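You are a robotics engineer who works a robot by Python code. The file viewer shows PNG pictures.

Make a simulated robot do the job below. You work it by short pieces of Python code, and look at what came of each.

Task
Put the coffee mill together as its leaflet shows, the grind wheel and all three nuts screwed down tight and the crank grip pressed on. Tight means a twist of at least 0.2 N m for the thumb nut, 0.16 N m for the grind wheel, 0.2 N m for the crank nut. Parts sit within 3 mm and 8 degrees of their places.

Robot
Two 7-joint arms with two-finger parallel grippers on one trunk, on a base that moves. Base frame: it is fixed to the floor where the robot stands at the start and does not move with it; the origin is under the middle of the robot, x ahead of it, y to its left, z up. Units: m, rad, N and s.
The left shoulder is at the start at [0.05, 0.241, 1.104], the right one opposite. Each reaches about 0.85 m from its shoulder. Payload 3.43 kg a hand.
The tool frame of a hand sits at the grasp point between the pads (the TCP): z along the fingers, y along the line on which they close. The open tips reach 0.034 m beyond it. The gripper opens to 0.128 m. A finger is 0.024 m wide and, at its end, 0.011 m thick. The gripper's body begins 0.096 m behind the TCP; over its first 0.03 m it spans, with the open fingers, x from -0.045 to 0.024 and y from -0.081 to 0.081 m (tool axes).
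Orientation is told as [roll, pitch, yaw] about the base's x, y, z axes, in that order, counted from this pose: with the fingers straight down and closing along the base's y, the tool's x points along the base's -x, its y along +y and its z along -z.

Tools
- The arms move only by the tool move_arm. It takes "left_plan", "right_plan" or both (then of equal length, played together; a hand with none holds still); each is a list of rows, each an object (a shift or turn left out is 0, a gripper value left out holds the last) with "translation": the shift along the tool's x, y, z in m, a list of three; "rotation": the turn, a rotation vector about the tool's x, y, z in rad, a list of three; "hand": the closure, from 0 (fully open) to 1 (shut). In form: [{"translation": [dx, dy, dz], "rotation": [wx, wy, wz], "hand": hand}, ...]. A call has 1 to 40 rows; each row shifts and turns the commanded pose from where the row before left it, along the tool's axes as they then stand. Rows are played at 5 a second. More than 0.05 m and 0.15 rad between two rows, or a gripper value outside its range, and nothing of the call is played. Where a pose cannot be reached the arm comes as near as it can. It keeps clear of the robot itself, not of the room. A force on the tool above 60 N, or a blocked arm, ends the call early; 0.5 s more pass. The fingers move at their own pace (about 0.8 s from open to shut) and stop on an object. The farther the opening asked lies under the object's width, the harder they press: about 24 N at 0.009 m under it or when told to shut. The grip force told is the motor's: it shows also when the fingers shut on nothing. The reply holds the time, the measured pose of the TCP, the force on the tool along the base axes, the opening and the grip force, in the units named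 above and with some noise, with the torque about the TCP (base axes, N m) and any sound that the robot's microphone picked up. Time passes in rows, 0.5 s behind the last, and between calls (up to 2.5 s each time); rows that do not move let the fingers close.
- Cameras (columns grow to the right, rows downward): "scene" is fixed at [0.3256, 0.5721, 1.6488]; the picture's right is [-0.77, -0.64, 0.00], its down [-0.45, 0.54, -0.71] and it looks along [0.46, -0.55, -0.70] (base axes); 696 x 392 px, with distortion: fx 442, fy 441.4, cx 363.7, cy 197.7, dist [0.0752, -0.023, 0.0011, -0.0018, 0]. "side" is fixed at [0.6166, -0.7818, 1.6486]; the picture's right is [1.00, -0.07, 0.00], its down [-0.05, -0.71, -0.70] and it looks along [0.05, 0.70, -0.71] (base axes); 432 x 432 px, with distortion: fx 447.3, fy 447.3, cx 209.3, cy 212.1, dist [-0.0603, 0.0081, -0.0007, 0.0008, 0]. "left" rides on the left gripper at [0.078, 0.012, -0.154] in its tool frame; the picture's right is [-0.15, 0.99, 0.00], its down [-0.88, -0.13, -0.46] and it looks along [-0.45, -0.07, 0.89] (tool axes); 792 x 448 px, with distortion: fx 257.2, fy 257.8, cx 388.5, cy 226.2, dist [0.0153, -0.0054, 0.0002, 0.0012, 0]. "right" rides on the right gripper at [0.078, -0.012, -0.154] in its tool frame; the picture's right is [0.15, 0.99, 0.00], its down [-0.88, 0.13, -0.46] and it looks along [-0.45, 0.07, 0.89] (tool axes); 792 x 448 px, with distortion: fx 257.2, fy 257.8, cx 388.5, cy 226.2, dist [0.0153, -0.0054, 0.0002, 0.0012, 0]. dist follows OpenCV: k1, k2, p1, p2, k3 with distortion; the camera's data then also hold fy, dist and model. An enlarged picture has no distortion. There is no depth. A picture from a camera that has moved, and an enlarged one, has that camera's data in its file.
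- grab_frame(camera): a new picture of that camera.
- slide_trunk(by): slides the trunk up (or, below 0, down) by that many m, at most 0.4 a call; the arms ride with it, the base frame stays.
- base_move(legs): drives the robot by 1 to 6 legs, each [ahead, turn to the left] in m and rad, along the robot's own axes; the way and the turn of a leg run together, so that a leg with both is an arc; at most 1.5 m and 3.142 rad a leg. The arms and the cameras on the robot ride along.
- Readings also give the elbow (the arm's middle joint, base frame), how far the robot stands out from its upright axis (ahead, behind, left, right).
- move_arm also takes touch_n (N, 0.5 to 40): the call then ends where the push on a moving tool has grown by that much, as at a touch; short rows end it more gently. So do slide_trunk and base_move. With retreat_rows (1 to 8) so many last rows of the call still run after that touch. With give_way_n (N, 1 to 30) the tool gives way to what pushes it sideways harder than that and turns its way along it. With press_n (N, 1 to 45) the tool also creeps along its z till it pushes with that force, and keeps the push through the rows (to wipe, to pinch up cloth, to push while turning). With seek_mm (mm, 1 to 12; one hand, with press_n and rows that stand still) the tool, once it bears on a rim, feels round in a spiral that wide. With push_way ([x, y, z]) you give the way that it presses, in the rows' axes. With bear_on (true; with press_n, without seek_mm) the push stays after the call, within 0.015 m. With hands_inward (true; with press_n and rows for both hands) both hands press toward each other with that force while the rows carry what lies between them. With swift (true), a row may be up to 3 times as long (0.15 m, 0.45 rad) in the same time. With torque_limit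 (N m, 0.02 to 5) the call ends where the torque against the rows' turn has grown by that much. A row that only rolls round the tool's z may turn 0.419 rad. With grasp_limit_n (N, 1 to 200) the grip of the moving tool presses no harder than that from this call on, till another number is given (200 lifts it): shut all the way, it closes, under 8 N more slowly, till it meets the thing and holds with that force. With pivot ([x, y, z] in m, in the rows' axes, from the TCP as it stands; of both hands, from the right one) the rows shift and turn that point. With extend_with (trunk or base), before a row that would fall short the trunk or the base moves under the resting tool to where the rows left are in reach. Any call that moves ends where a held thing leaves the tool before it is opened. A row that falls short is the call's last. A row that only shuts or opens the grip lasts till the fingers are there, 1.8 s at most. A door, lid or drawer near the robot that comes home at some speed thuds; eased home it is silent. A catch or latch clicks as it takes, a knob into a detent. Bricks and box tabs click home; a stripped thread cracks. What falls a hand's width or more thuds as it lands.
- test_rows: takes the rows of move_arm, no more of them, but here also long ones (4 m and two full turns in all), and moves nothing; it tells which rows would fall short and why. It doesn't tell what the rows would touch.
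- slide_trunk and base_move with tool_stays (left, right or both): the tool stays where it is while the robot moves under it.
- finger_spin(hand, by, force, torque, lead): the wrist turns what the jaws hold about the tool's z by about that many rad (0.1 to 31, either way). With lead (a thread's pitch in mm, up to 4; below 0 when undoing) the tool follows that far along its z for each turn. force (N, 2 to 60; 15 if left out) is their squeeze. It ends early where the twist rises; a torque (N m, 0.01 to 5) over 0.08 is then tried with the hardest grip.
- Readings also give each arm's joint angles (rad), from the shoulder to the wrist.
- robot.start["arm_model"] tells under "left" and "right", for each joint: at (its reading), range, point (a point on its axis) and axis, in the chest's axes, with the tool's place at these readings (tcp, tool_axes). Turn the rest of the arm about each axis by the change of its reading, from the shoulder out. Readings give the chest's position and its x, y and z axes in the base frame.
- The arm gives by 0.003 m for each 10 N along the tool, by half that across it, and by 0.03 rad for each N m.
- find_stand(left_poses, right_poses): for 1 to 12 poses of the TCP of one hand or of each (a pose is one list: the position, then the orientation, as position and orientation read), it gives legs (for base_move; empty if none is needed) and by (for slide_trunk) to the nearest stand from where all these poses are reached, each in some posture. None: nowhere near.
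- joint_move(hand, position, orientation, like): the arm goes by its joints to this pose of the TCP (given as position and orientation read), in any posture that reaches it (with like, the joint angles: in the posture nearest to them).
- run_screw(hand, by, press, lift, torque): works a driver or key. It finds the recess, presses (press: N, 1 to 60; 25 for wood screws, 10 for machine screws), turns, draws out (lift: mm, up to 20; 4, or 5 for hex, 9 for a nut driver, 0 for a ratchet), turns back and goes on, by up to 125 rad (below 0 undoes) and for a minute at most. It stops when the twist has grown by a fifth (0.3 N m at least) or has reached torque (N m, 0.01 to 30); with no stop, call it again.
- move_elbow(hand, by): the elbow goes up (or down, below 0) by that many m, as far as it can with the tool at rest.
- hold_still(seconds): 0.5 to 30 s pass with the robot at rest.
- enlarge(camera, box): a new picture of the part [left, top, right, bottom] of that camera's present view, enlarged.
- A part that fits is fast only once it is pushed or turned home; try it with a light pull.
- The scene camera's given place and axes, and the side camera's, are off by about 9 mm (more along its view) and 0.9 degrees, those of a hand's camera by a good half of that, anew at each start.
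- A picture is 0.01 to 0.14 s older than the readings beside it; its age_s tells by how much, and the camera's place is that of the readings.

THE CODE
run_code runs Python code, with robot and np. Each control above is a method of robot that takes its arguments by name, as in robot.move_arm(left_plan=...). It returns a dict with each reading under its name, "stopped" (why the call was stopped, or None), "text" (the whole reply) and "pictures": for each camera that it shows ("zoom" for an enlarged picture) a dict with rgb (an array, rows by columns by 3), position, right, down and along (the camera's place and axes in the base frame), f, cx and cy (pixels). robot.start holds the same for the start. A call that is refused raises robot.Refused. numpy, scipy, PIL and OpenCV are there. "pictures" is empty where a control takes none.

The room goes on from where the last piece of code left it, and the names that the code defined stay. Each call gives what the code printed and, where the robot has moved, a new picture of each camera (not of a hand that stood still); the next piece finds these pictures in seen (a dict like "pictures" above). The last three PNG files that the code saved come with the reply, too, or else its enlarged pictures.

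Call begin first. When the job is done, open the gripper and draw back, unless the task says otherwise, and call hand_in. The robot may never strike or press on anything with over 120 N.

Request:
begin()

```text
The code runs in /workdir/runs/start0.
clock: 0.0
left_position: [0.348, 0.2701, 1.1674]
left_orientation: [0.002, -0.001, 0.0]
left_contact_force: [-0.4, 0.4, -0.9]
left_torque: [0.02, 0.0, -0.03]
left_width: 0.1282
left_finger_force: 0.0
left_joint angles: [-0.171, 2.416, 0.707, 1.745, -0.663, 1.735, -2.496]
left_elbow: [0.1078, 0.4364, 1.3373]
right_position: [0.4956, -0.153, 1.0962]
right_orientation: [0.0, 0.001, 0.0]
right_contact_force: [-0.7, 0.3, -0.4]
right_torque: [0.01, -0.02, -0.04]
right_width: 0.1274
right_finger_force: 0.0
right_joint angles: [1.965, 0.464, -1.438, 1.309, -1.292, 1.951, -2.218]
right_elbow: [0.3126, -0.361, 1.2181]
trunk travel left (down, up): [-0.275, 0.126]
robot x, y, heading: [0.0, -0.0025, 0.001]
stands out: [0.543, 0.28, 0.512, 0.429]
chest position: [0.0018, 0.0009, 1.1046]
chest axes: [[1.0, 0.0, 0.0], [0.0, 1.0, 0.0], [0.0, 0.0, 1.0]]
at 0 s; pictures: scene, right, left, side
```

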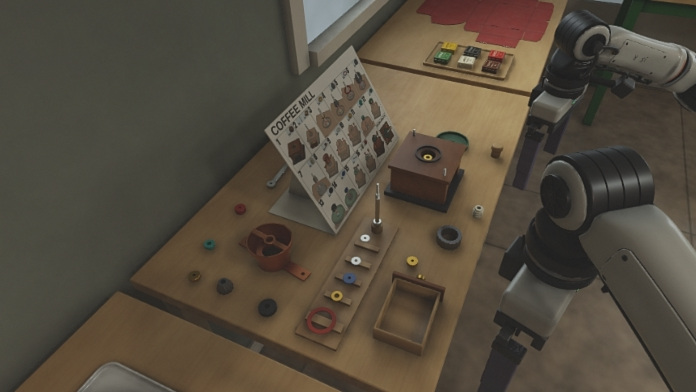

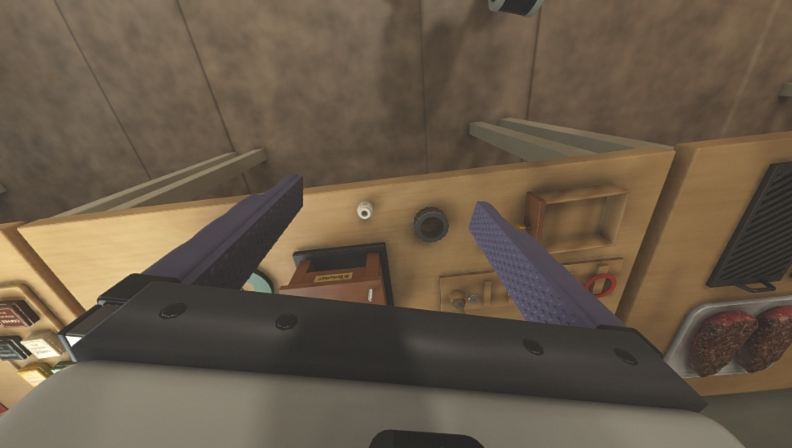

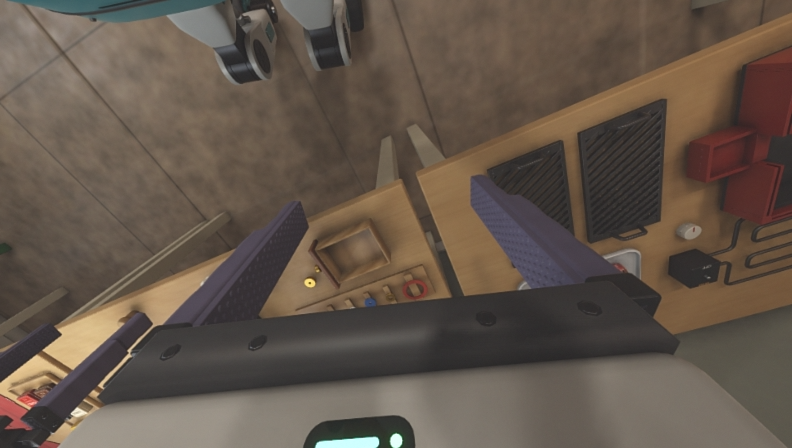

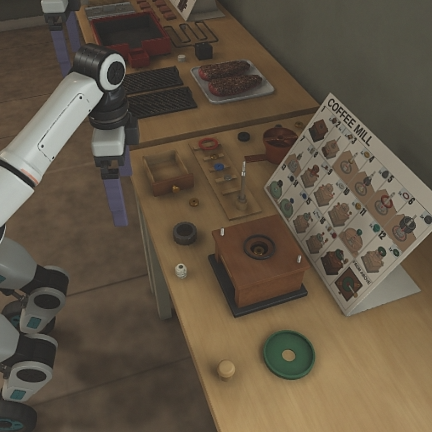

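```python
from PIL import Image
import cv2, json
print({k:(v if k not in('pictures','text') else None) for k,v in robot.start.items()})
for c,p in robot.start['pictures'].items():
    print(c,{k:v for k,v in p.items() if k!='rgb'})
r=robot.enlarge(camera='scene',box=[255,35,415,240])
z=r['pictures']['zoom']; print(z['rgb'].shape)
Image.fromarray(z['rgb']).save('a.png')
r=robot.enlarge(camera='side',box=[260,85,432,320])
z=r['pictures']['zoom']; print(z['rgb'].shape)
Image.fromarray(z['rgb']).save('b.png')
r=robot.enlarge(camera='scene',box=[170,120,520,370])
z=r['pictures']['zoom']; print(z['rgb'].shape)
Image.fromarray(z['rgb']).save('c.png')
```

```text
{'stopped': None, 'text': None, 'clock': 0.0, 'left_position': [0.348, 0.2701, 1.1674], 'left_orientation': [0.002, -0.001, 0.0], 'left_contact_force': [-0.4, 0.4, -0.9], 'left_torque': [0.02, 0.0, -0.03], 'left_width': 0.1282, 'left_finger_force': 0.0, 'left_joint angles': [-0.171, 2.416, 0.707, 1.745, -0.663, 1.735, -2.496], 'left_elbow': [0.1078, 0.4364, 1.3373], 'right_position': [0.4956, -0.153, 1.0962], 'right_orientation': [0.0, 0.001, 0.0], 'right_contact_force': [-0.7, 0.3, -0.4], 'right_torque': [0.01, -0.02, -0.04], 'right_width': 0.1274, 'right_finger_force': 0.0, 'right_joint angles': [1.965, 0.464, -1.438, 1.309, -1.292, 1.951, -2.218], 'right_elbow': [0.3126, -0.361, 1.2181], 'trunk travel left (down, up)': [-0.275, 0.126], 'robot x, y, heading': [0.0, -0.0025, 0.001], 'stands out': [0.543, 0.28, 0.512, 0.429], 'chest position': [0.0018, 0.0009, 1.1046], 'chest axes': [[1.0, 0.0, 0.0], [0.0, 1.0, 0.0], [0.0, 0.0, 1.0]], 'pictures': None, 'arm_model': {'left': {'at': [-0.17034, 2.41519, 0.70703, 1.74603, -0.66392, 1.73433, -2.49617], 'range': [[-1.15192, 2.96706], [-0.40143, 2.56563], [-2.56563, 2.56563],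 [0.03491, 2.51327], [-2.86234, 2.86234], [-2.00713, 2.00713], [-3.00197, 3.00197]], 'point': [[0.05, 0.1768, 0.0], [0.05, 0.2412, 0.0], [0.0618, 0.3029, 0.0685], [0.1057, 0.4373, 0.2343], [0.1867, 0.3917, 0.2655], [0.3474, 0.2705, 0.2988], [0.3474, 0.2705, 0.2438]], 'axis': [[0.0, -1.0, 0.0], [0.9855, 0.0, -0.1695], [-0.1267, -0.6642, -0.7367], [0.5546, 0.5684, -0.6078], [-0.7877, 0.594, -0.1633], [0.602, 0.7985, 0.0003], [-0.0005, 0.0001, 1.0]], 'slides': [False, False, False, False, False, False, False], 'tcp': [0.3475, 0.2705, 0.0628], 'tool_axes': [[-1.0, 0.0006, -0.0005], [0.0006, 1.0, -0.0001], [0.0005, -0.0001, -1.0]]}, 'right': {'at': [1.96472, 0.46391, -1.43763, 1.30935, -1.29154, 1.95145, -2.21796], 'range': [[-1.15192, 2.96706], [-0.40143, 2.56563], [-2.56563, 2.56563], [0.03491, 2.51327], [-2.86234, 2.86234], [-2.00713, 2.00713], [-3.00197, 3.00197]], 'point': [[0.05, -0.1767, 0.0], [0.05, -0.2411, 0.0], [0.1268, -0.2828, 0.0319], [0.3132, -0.3621, 0.1123], [0.381, -0.3042, 0.153], [0.4952, -0.1531, 0.2289], [0.4952, -0.1531, 0.1739]], 'axis': [[0.0, -1.0, 0.0], [0.3838, 0.0, -0.9234], [0.8259, -0.4474, 0.3432], [-0.4352, -0.1188, 0.8924], [0.5598, 0.7406, 0.3716], [-0.7977, 0.603, 0.0], [0.0, 0.0001, -1.0]], 'slides': [False, False, False, False, False, False, False], 'tcp': [0.4952, -0.1531, -0.0071], 'tool_axes': [[-1.0, 0.0001, 0.0], [0.0001, 1.0, 0.0001], [0.0, 0.0001, -1.0]]}}}
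scene {'position': array([0.3256, 0.5721, 1.6488]), 'right': array([-0.7659, -0.6429,  0.    ]), 'down': array([-0.4512,  0.5375, -0.7125]), 'along': array([ 0.4581, -0.5457, -0.7017]), 'f': 442.0, 'cx': 363.7, 'cy': 197.7, 'fy': 441.4, 'dist': array([ 0.0752, -0.023 ,  0.0011, -0.0018,  0.    ]), 'model': 'radial', 'age_s': 0.109}
right {'position': array([ 0.4176, -0.1655,  1.2491]), 'right': array([-1.459e-01,  9.893e-01,  1.000e-04]), 'down': array([0.88  , 0.1297, 0.4568]), 'along': array([ 0.4519,  0.0667, -0.8896]), 'f': 257.2, 'cx': 388.5, 'cy': 226.2, 'fy': 257.8, 'dist': array([ 0.0153, -0.0054,  0.0002,  0.0012,  0.    ]), 'model': 'radial', 'age_s': 0.089}
left {'position': array([0.2717, 0.2828, 1.3204]), 'right': array([ 1.451e-01,  9.894e-01, -2.000e-04]), 'down': array([ 0.8803, -0.129 ,  0.4565]), 'along': array([ 0.4516, -0.0665, -0.8897]), 'f': 257.2, 'cx': 388.5, 'cy': 226.2, 'fy': 257.8, 'dist': array([ 0.0153, -0.0054,  0.0002,  0.0012,  0.    ]), 'model': 'radial', 'age_s': 0.094}
side {'position': array([ 0.6166, -0.7818,  1.6486]), 'right': array([ 0.9976, -0.0687,  0.    ]), 'down': array([-0.0488, -0.7087, -0.7038]), 'along': array([ 0.0484,  0.7022, -0.7104]), 'f': 447.3, 'cx': 209.3, 'cy': 212.1, 'fy': 447.3, 'dist': array([-0.0603,  0.0081, -0.0007,  0.0008,  0.    ]), 'model': 'radial', 'age_s': 0.105}
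(390, 696, 3)
(432, 432, 3)
(390, 696, 3)
at 0 s; pictures: a.png, b.png, c.png
```

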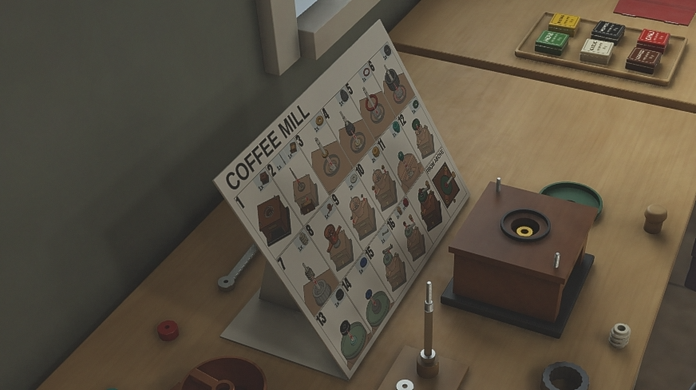

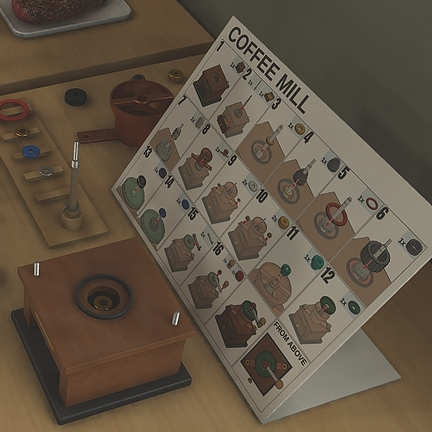

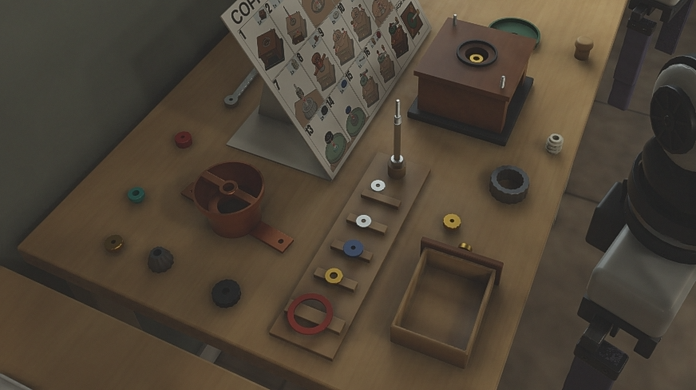

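```python
def zoom(cam,box,name=None,scale=1):
    r=robot.enlarge(camera=cam,box=list(box))
    z=r['pictures']['zoom']
    if name:
        im=Image.fromarray(z['rgb'])
        if scale!=1: im=im.resize((int(im.width*scale),int(im.height*scale)),Image.LANCZOS)
        im.save(name)
    return z
z=zoom('side',[290,95,362,167],'a.png',2)
z=zoom('side',[340,140,420,220],'b.png',2)
z=zoom('side',[262,145,342,225],'c.png',2)
print({k:v for k,v in z.items() if k!='rgb'})
```

```text
{'position': array([ 0.6166, -0.7818,  1.6486]), 'right': array([ 0.9976, -0.0687,  0.    ]), 'down': array([-0.0488, -0.7087, -0.7038]), 'along': array([ 0.0484,  0.7022, -0.7104]), 'f': 2393.3, 'cx': -282.0, 'cy': 361.6, 'age_s': 0.105}
at 0 s; pictures: a.png, b.png, c.png
```

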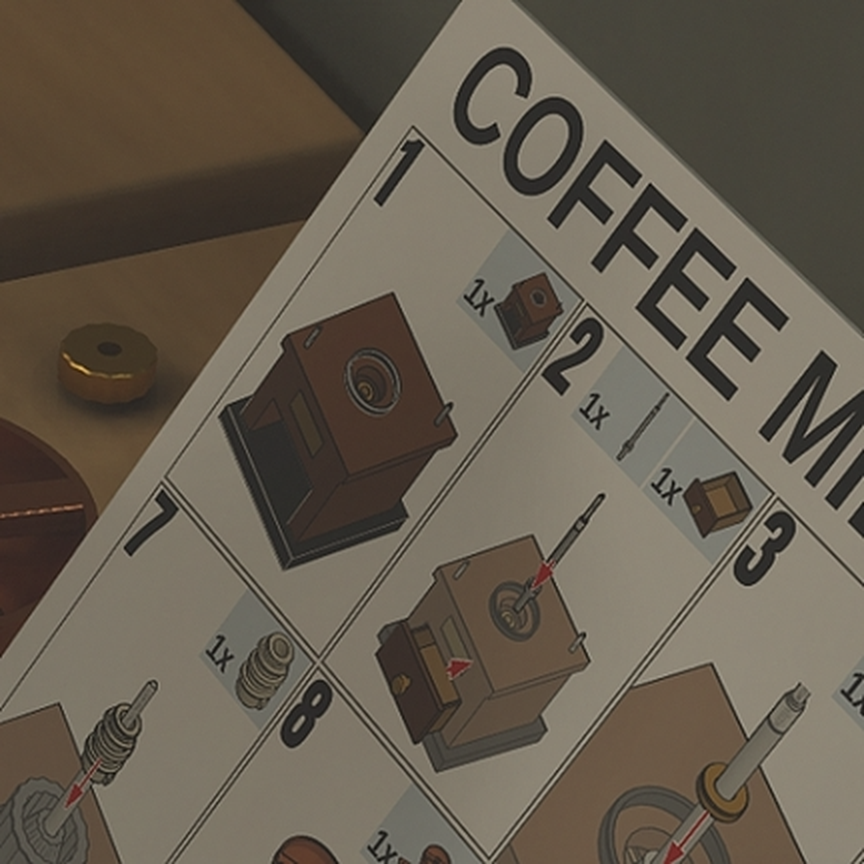

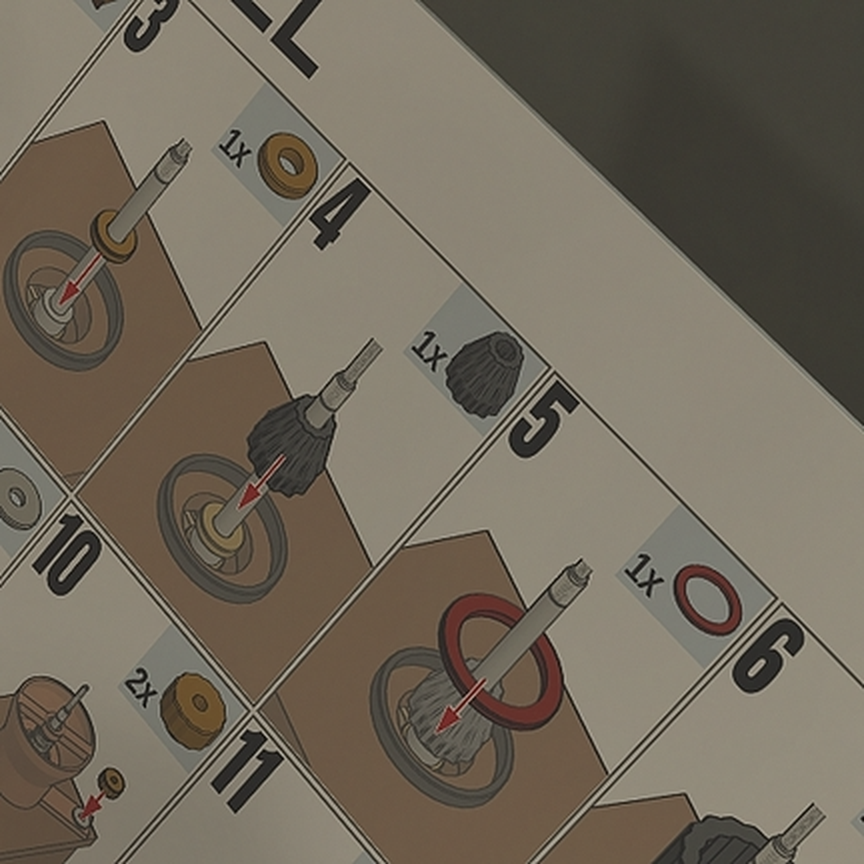

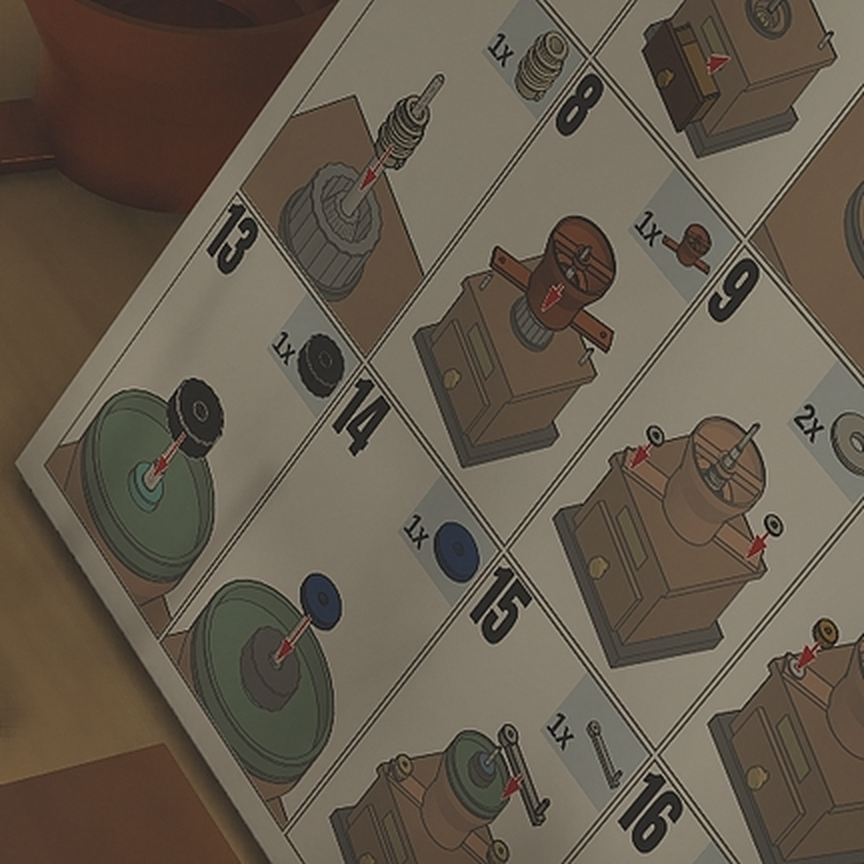

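```python
def mosaic(cam,box,k=6,tile=None):
    # returns undistorted large picture with K
    p=robot.grab_frame(camera=cam)['pictures'][cam]
    H,W=p['rgb'].shape[:2]
    tw,th=W/k,H/k
    F=p['f']*k
    zs=[]
    xs=np.arange(box[0],box[2],tw*0.85); ys=np.arange(box[1],box[3],th*0.85)
    for y in ys:
        for x in xs:
            x0=min(x,W-tw); y0=min(y,H-th)
            zs.append(zoom(cam,[int(x0),int(y0),int(x0+tw),int(y0+th)]))
    # extent in normalised coords
    ext=np.array([[(-z['cx'])/z['f'],(-z['cy'])/z['f'],(z['rgb'].shape[1]-z['cx'])/z['f'],(z['rgb'].shape[0]-z['cy'])/z['f']] for z in zs])
    x0,y0=ext[:,0].min(),ext[:,1].min(); x1,y1=ext[:,2].max(),ext[:,3].max()
    OW,OH=int((x1-x0)*F),int((y1-y0)*F)
    acc=np.zeros((OH,OW,3),np.float32); ww=np.zeros((OH,OW),np.float32)
    cx,cy=-x0*F,-y0*F
    for z in zs:
        s=F/z['f']
        M=np.array([[s,0,cx-s*z['cx']],[0,s,cy-s*z['cy']]])
        h,w=z['rgb'].shape[:2]
        wt=np.minimum(np.minimum(np.arange(w),np.arange(w)[::-1])[None,:],np.minimum(np.arange(h),np.arange(h)[::-1])[:,None]).astype(np.float32)
        acc+=cv2.warpAffine(z['rgb'].astype(np.float32)*wt[...,None],M,(OW,OH)); ww+=cv2.warpAffine(wt,M,(OW,OH))
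    out=(acc/np.maximum(ww,1e-3)[...,None]).clip(0,255).astype(np.uint8)
    d={k_:v for k_,v in zs[0].items() if k_!='rgb'}
    d.update(rgb=out,f=F,cx=cx,cy=cy)
    return d
L=mosaic('side',[260,88,432,320])
Image.fromarray(L['rgb']).save('a.png'); print(L['rgb'].shape, robot.hold_still(seconds=0.5)['clock'])
```

```text
(1565, 1057, 3) 0.5
at 1 s; pictures: scene, side, a.png
```

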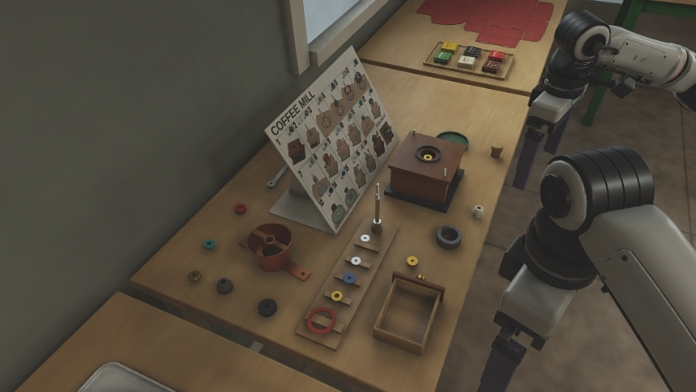

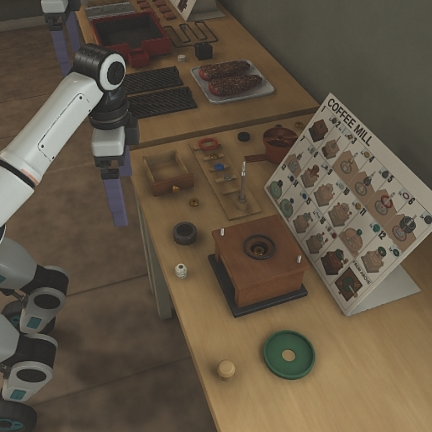

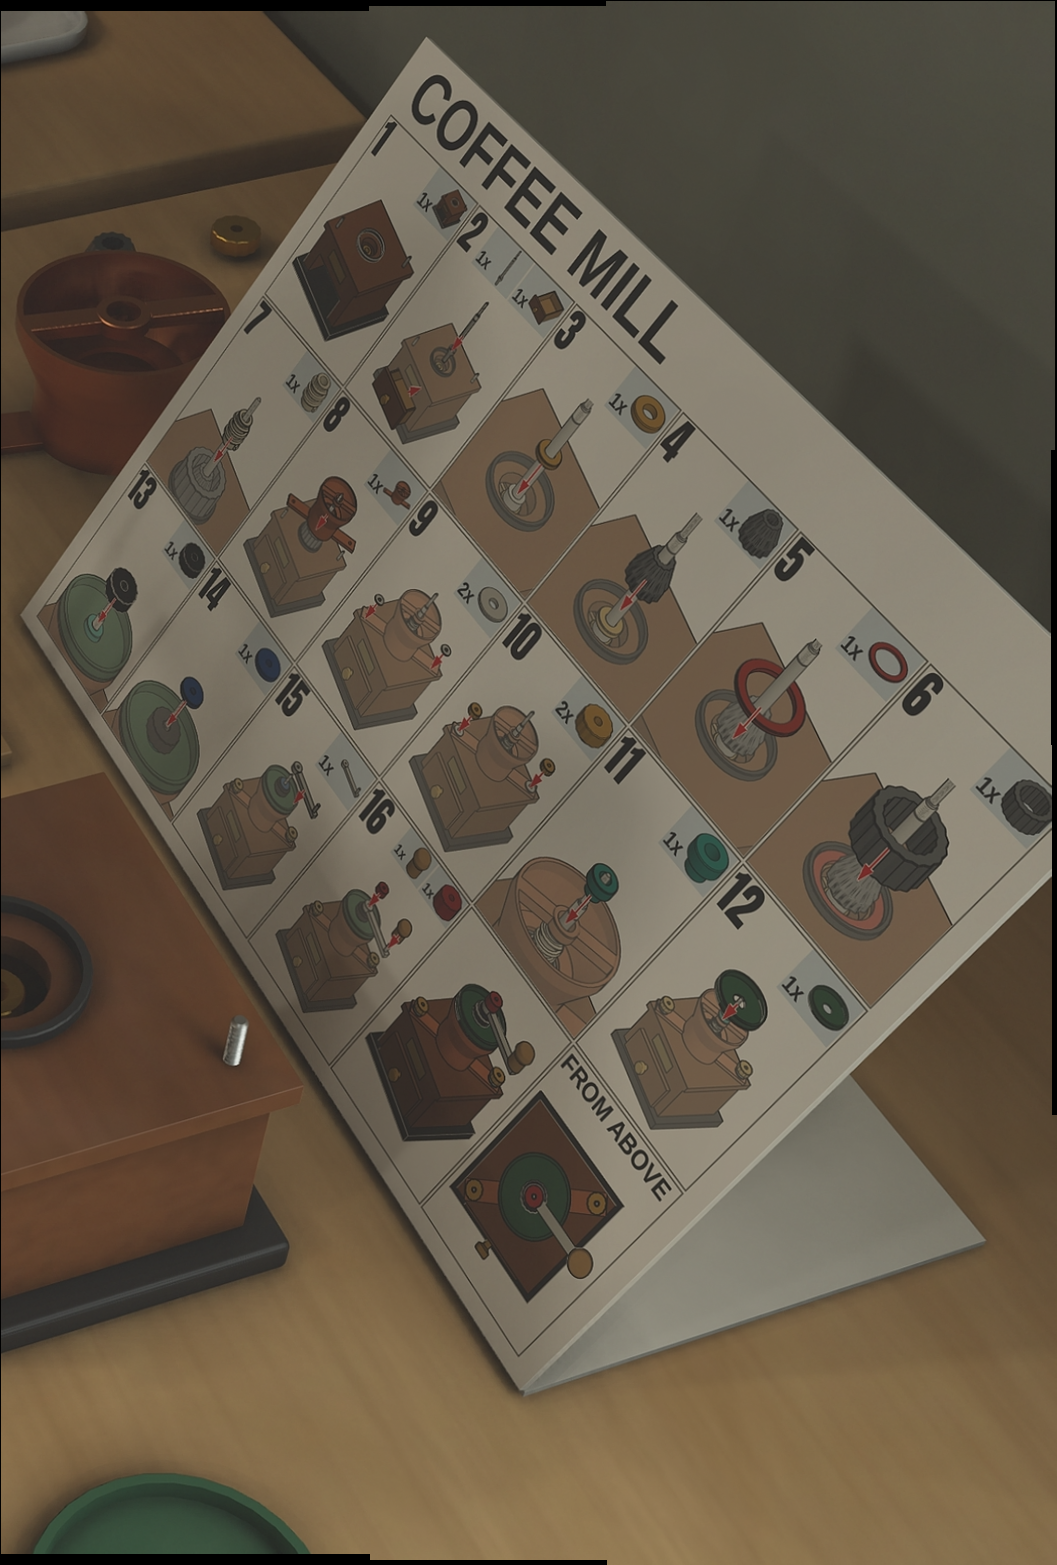

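```python
src=np.float32([[427,38],[1179,754],[523,1393],[21,617]])
W,H=2100,1500
Hm=cv2.getPerspectiveTransform(src,np.float32([[0,0],[W,0],[W,H],[0,H]]))
Lr=cv2.warpPerspective(L['rgb'],Hm,(W,H),flags=cv2.INTER_CUBIC)
Lr=np.clip(Lr.astype(float)*1.6,0,255).astype(np.uint8)
Image.fromarray(Lr[150:1500,:1100]).save('a.png')
Image.fromarray(Lr[150:1500,1000:]).save('b.png')
```

```text
at 1 s; pictures: a.png, b.png
```

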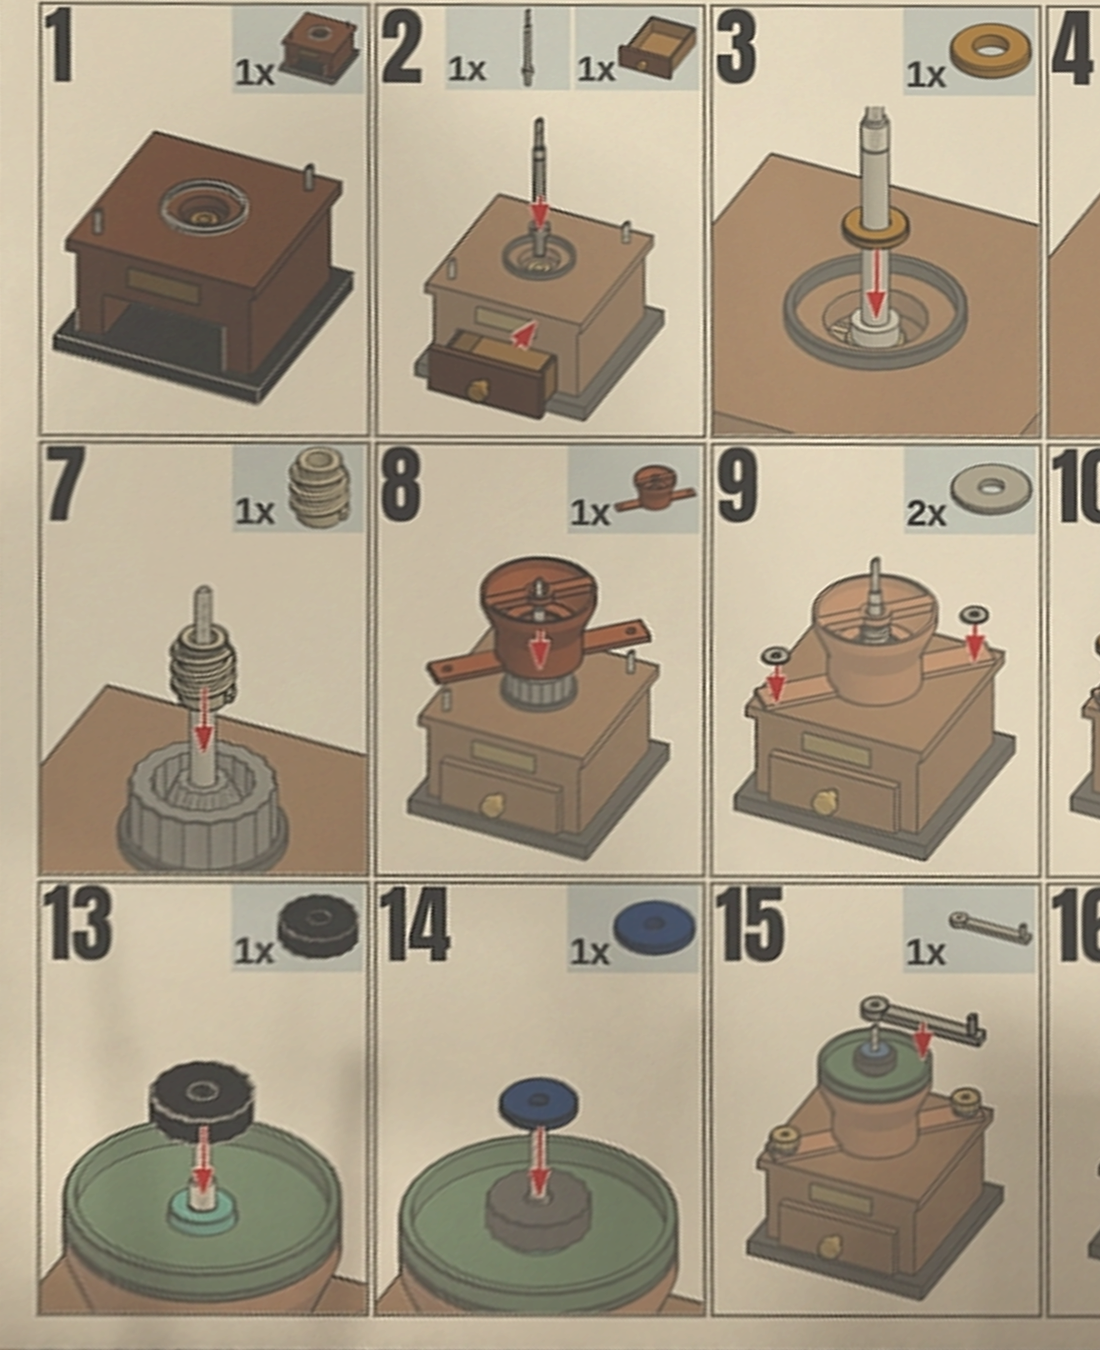

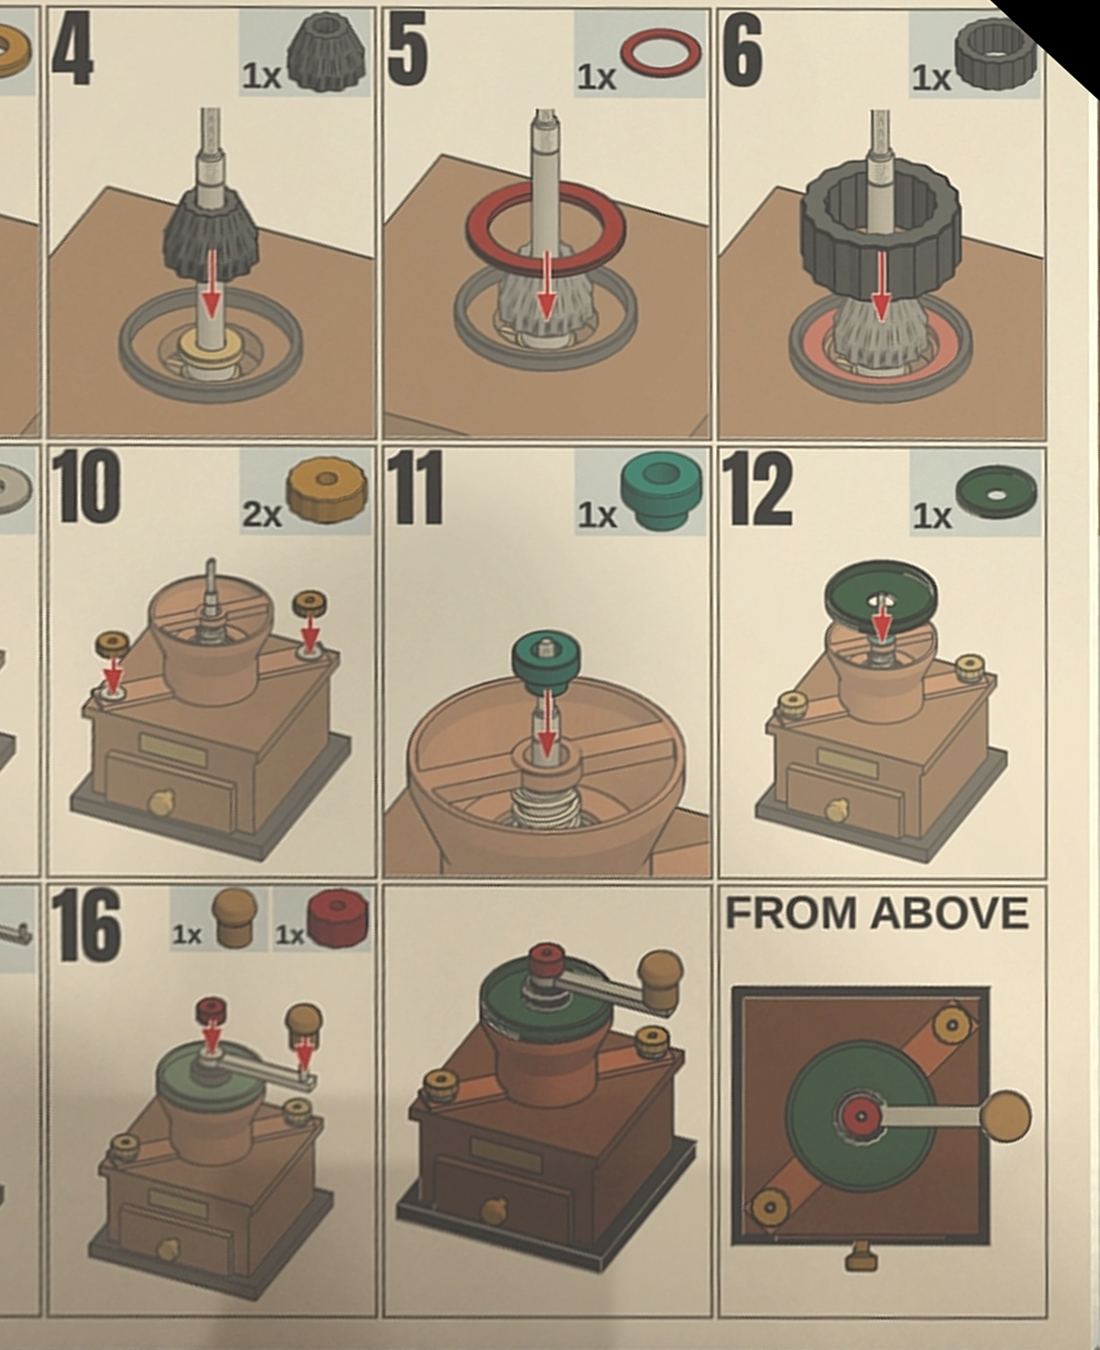

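```python
S1=mosaic('scene',[170,120,520,360])
S2=mosaic('side',[130,115,330,395])
def br(im,g=1.5): return np.clip(im.astype(float)*g,0,255).astype(np.uint8)
Image.fromarray(br(S1['rgb'])).save('a.png'); Image.fromarray(br(S2['rgb'])).save('b.png')
print(S1['rgb'].shape,S2['rgb'].shape, S1['cx'],S1['cy'],S2['cx'],S2['cy'])
```

```text
(1616, 2445, 3) (1936, 1570, 3) 1151.8828275212063 465.9094786908762 489.1639807856202 590.4727895819054
at 1 s; pictures: b.png
```

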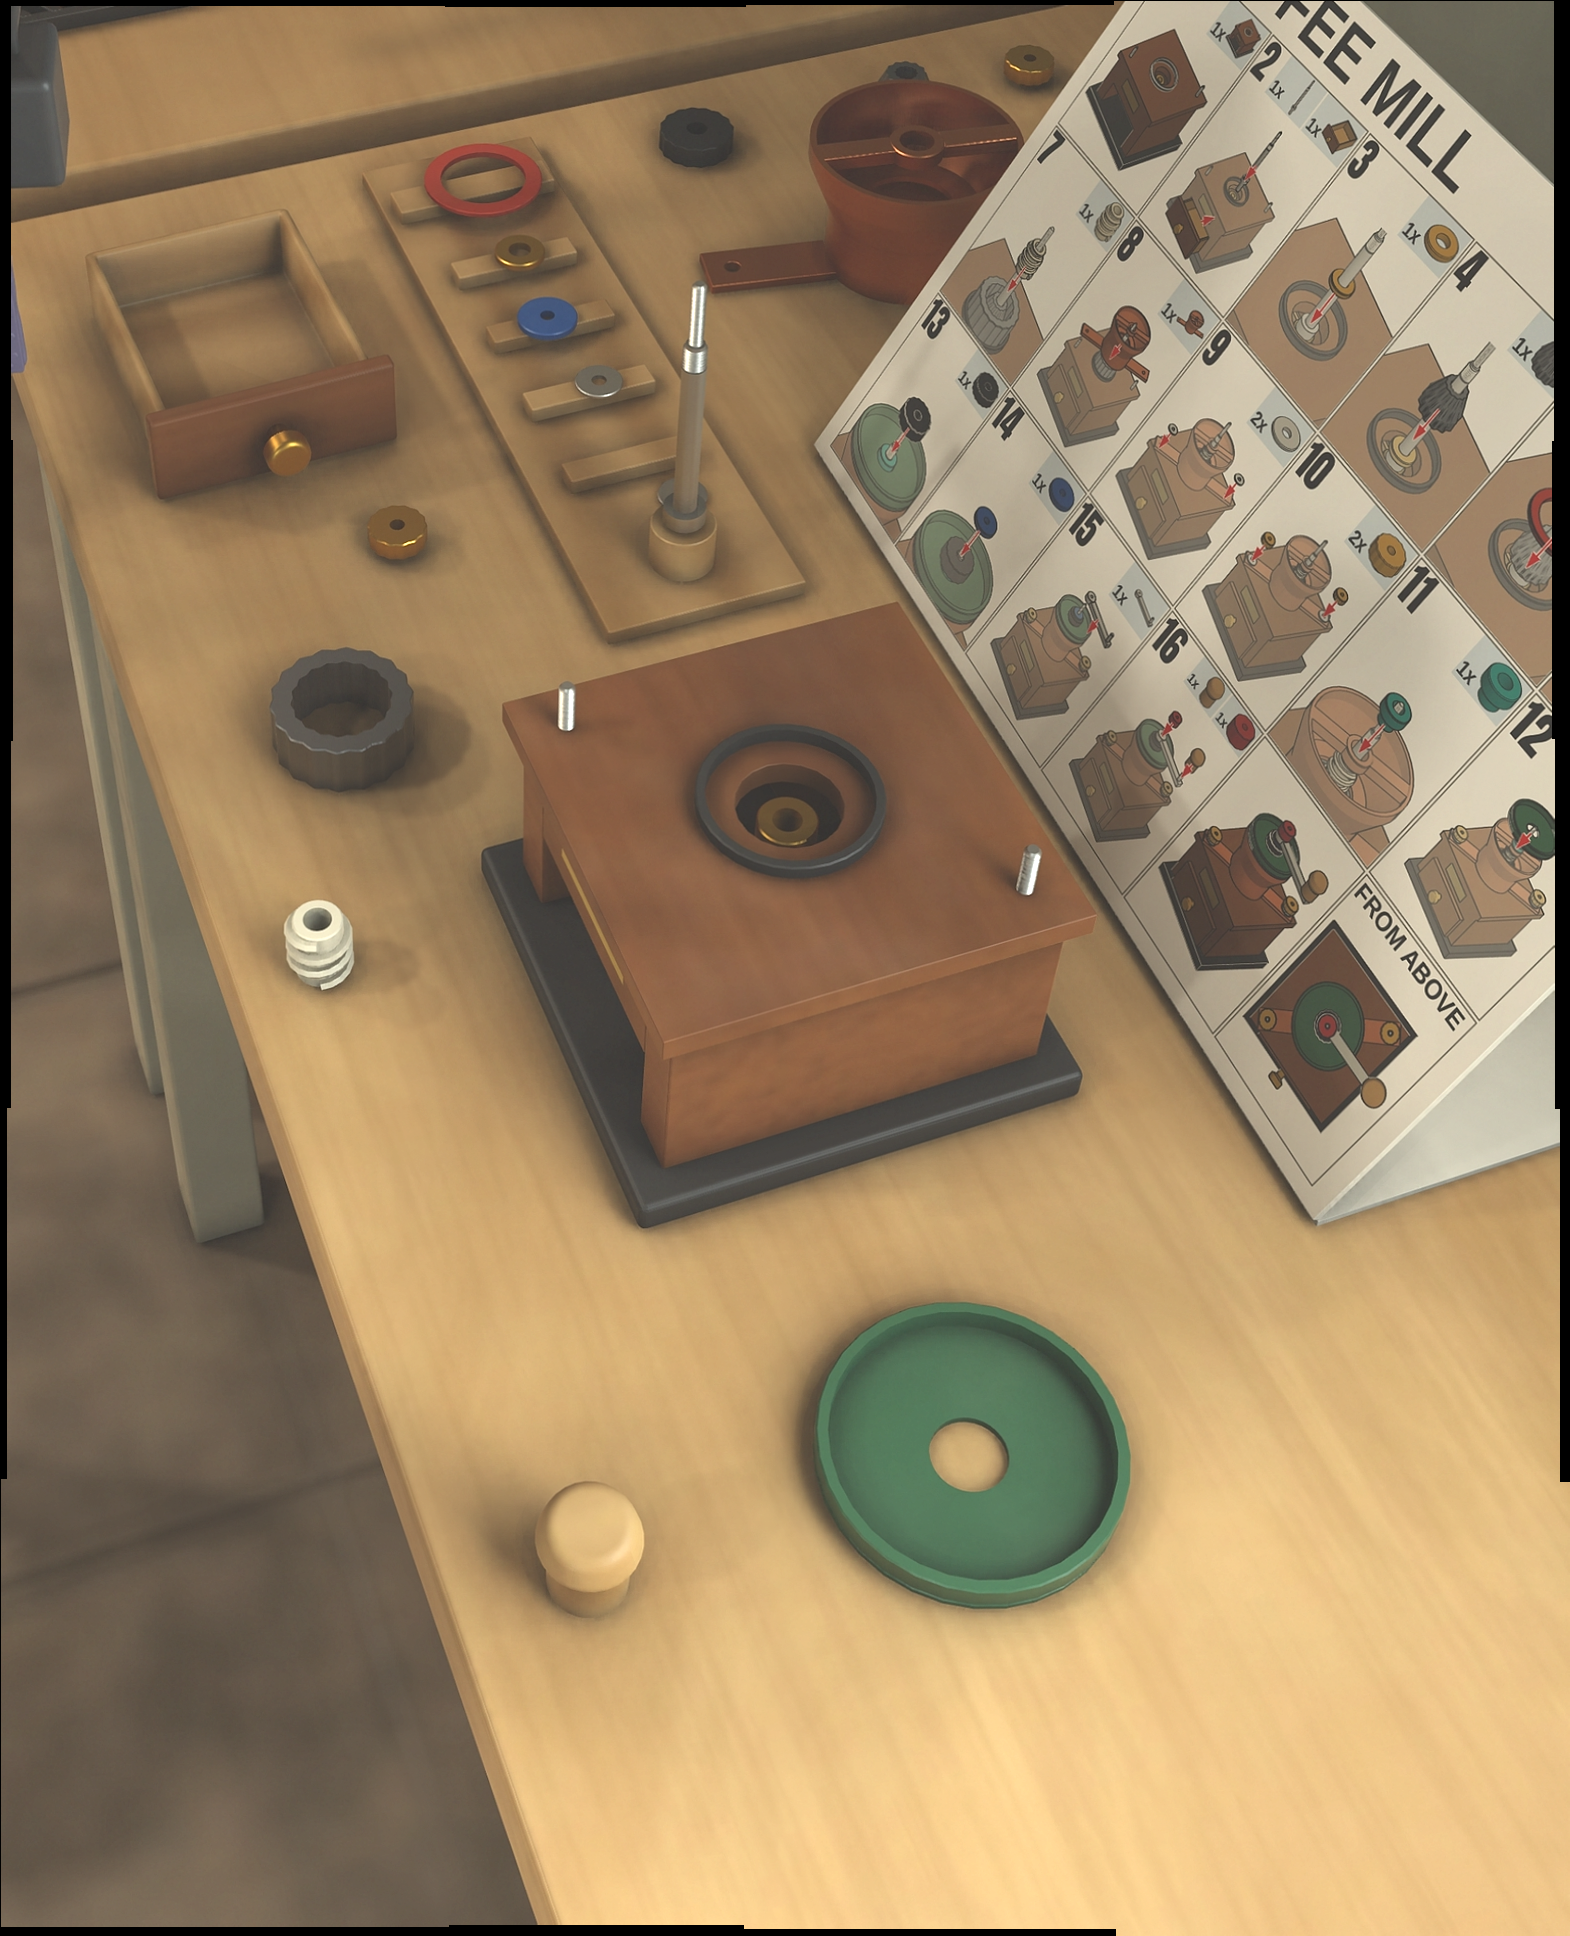

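```python
Image.fromarray(br(S1['rgb'],1.7)[0:1500,0:1200]).save('a.png'); Image.fromarray(br(S1['rgb'],1.7)[0:1500,1000:2200]).save('b.png')
```

```text
at 1 s; pictures: a.png, b.png
```

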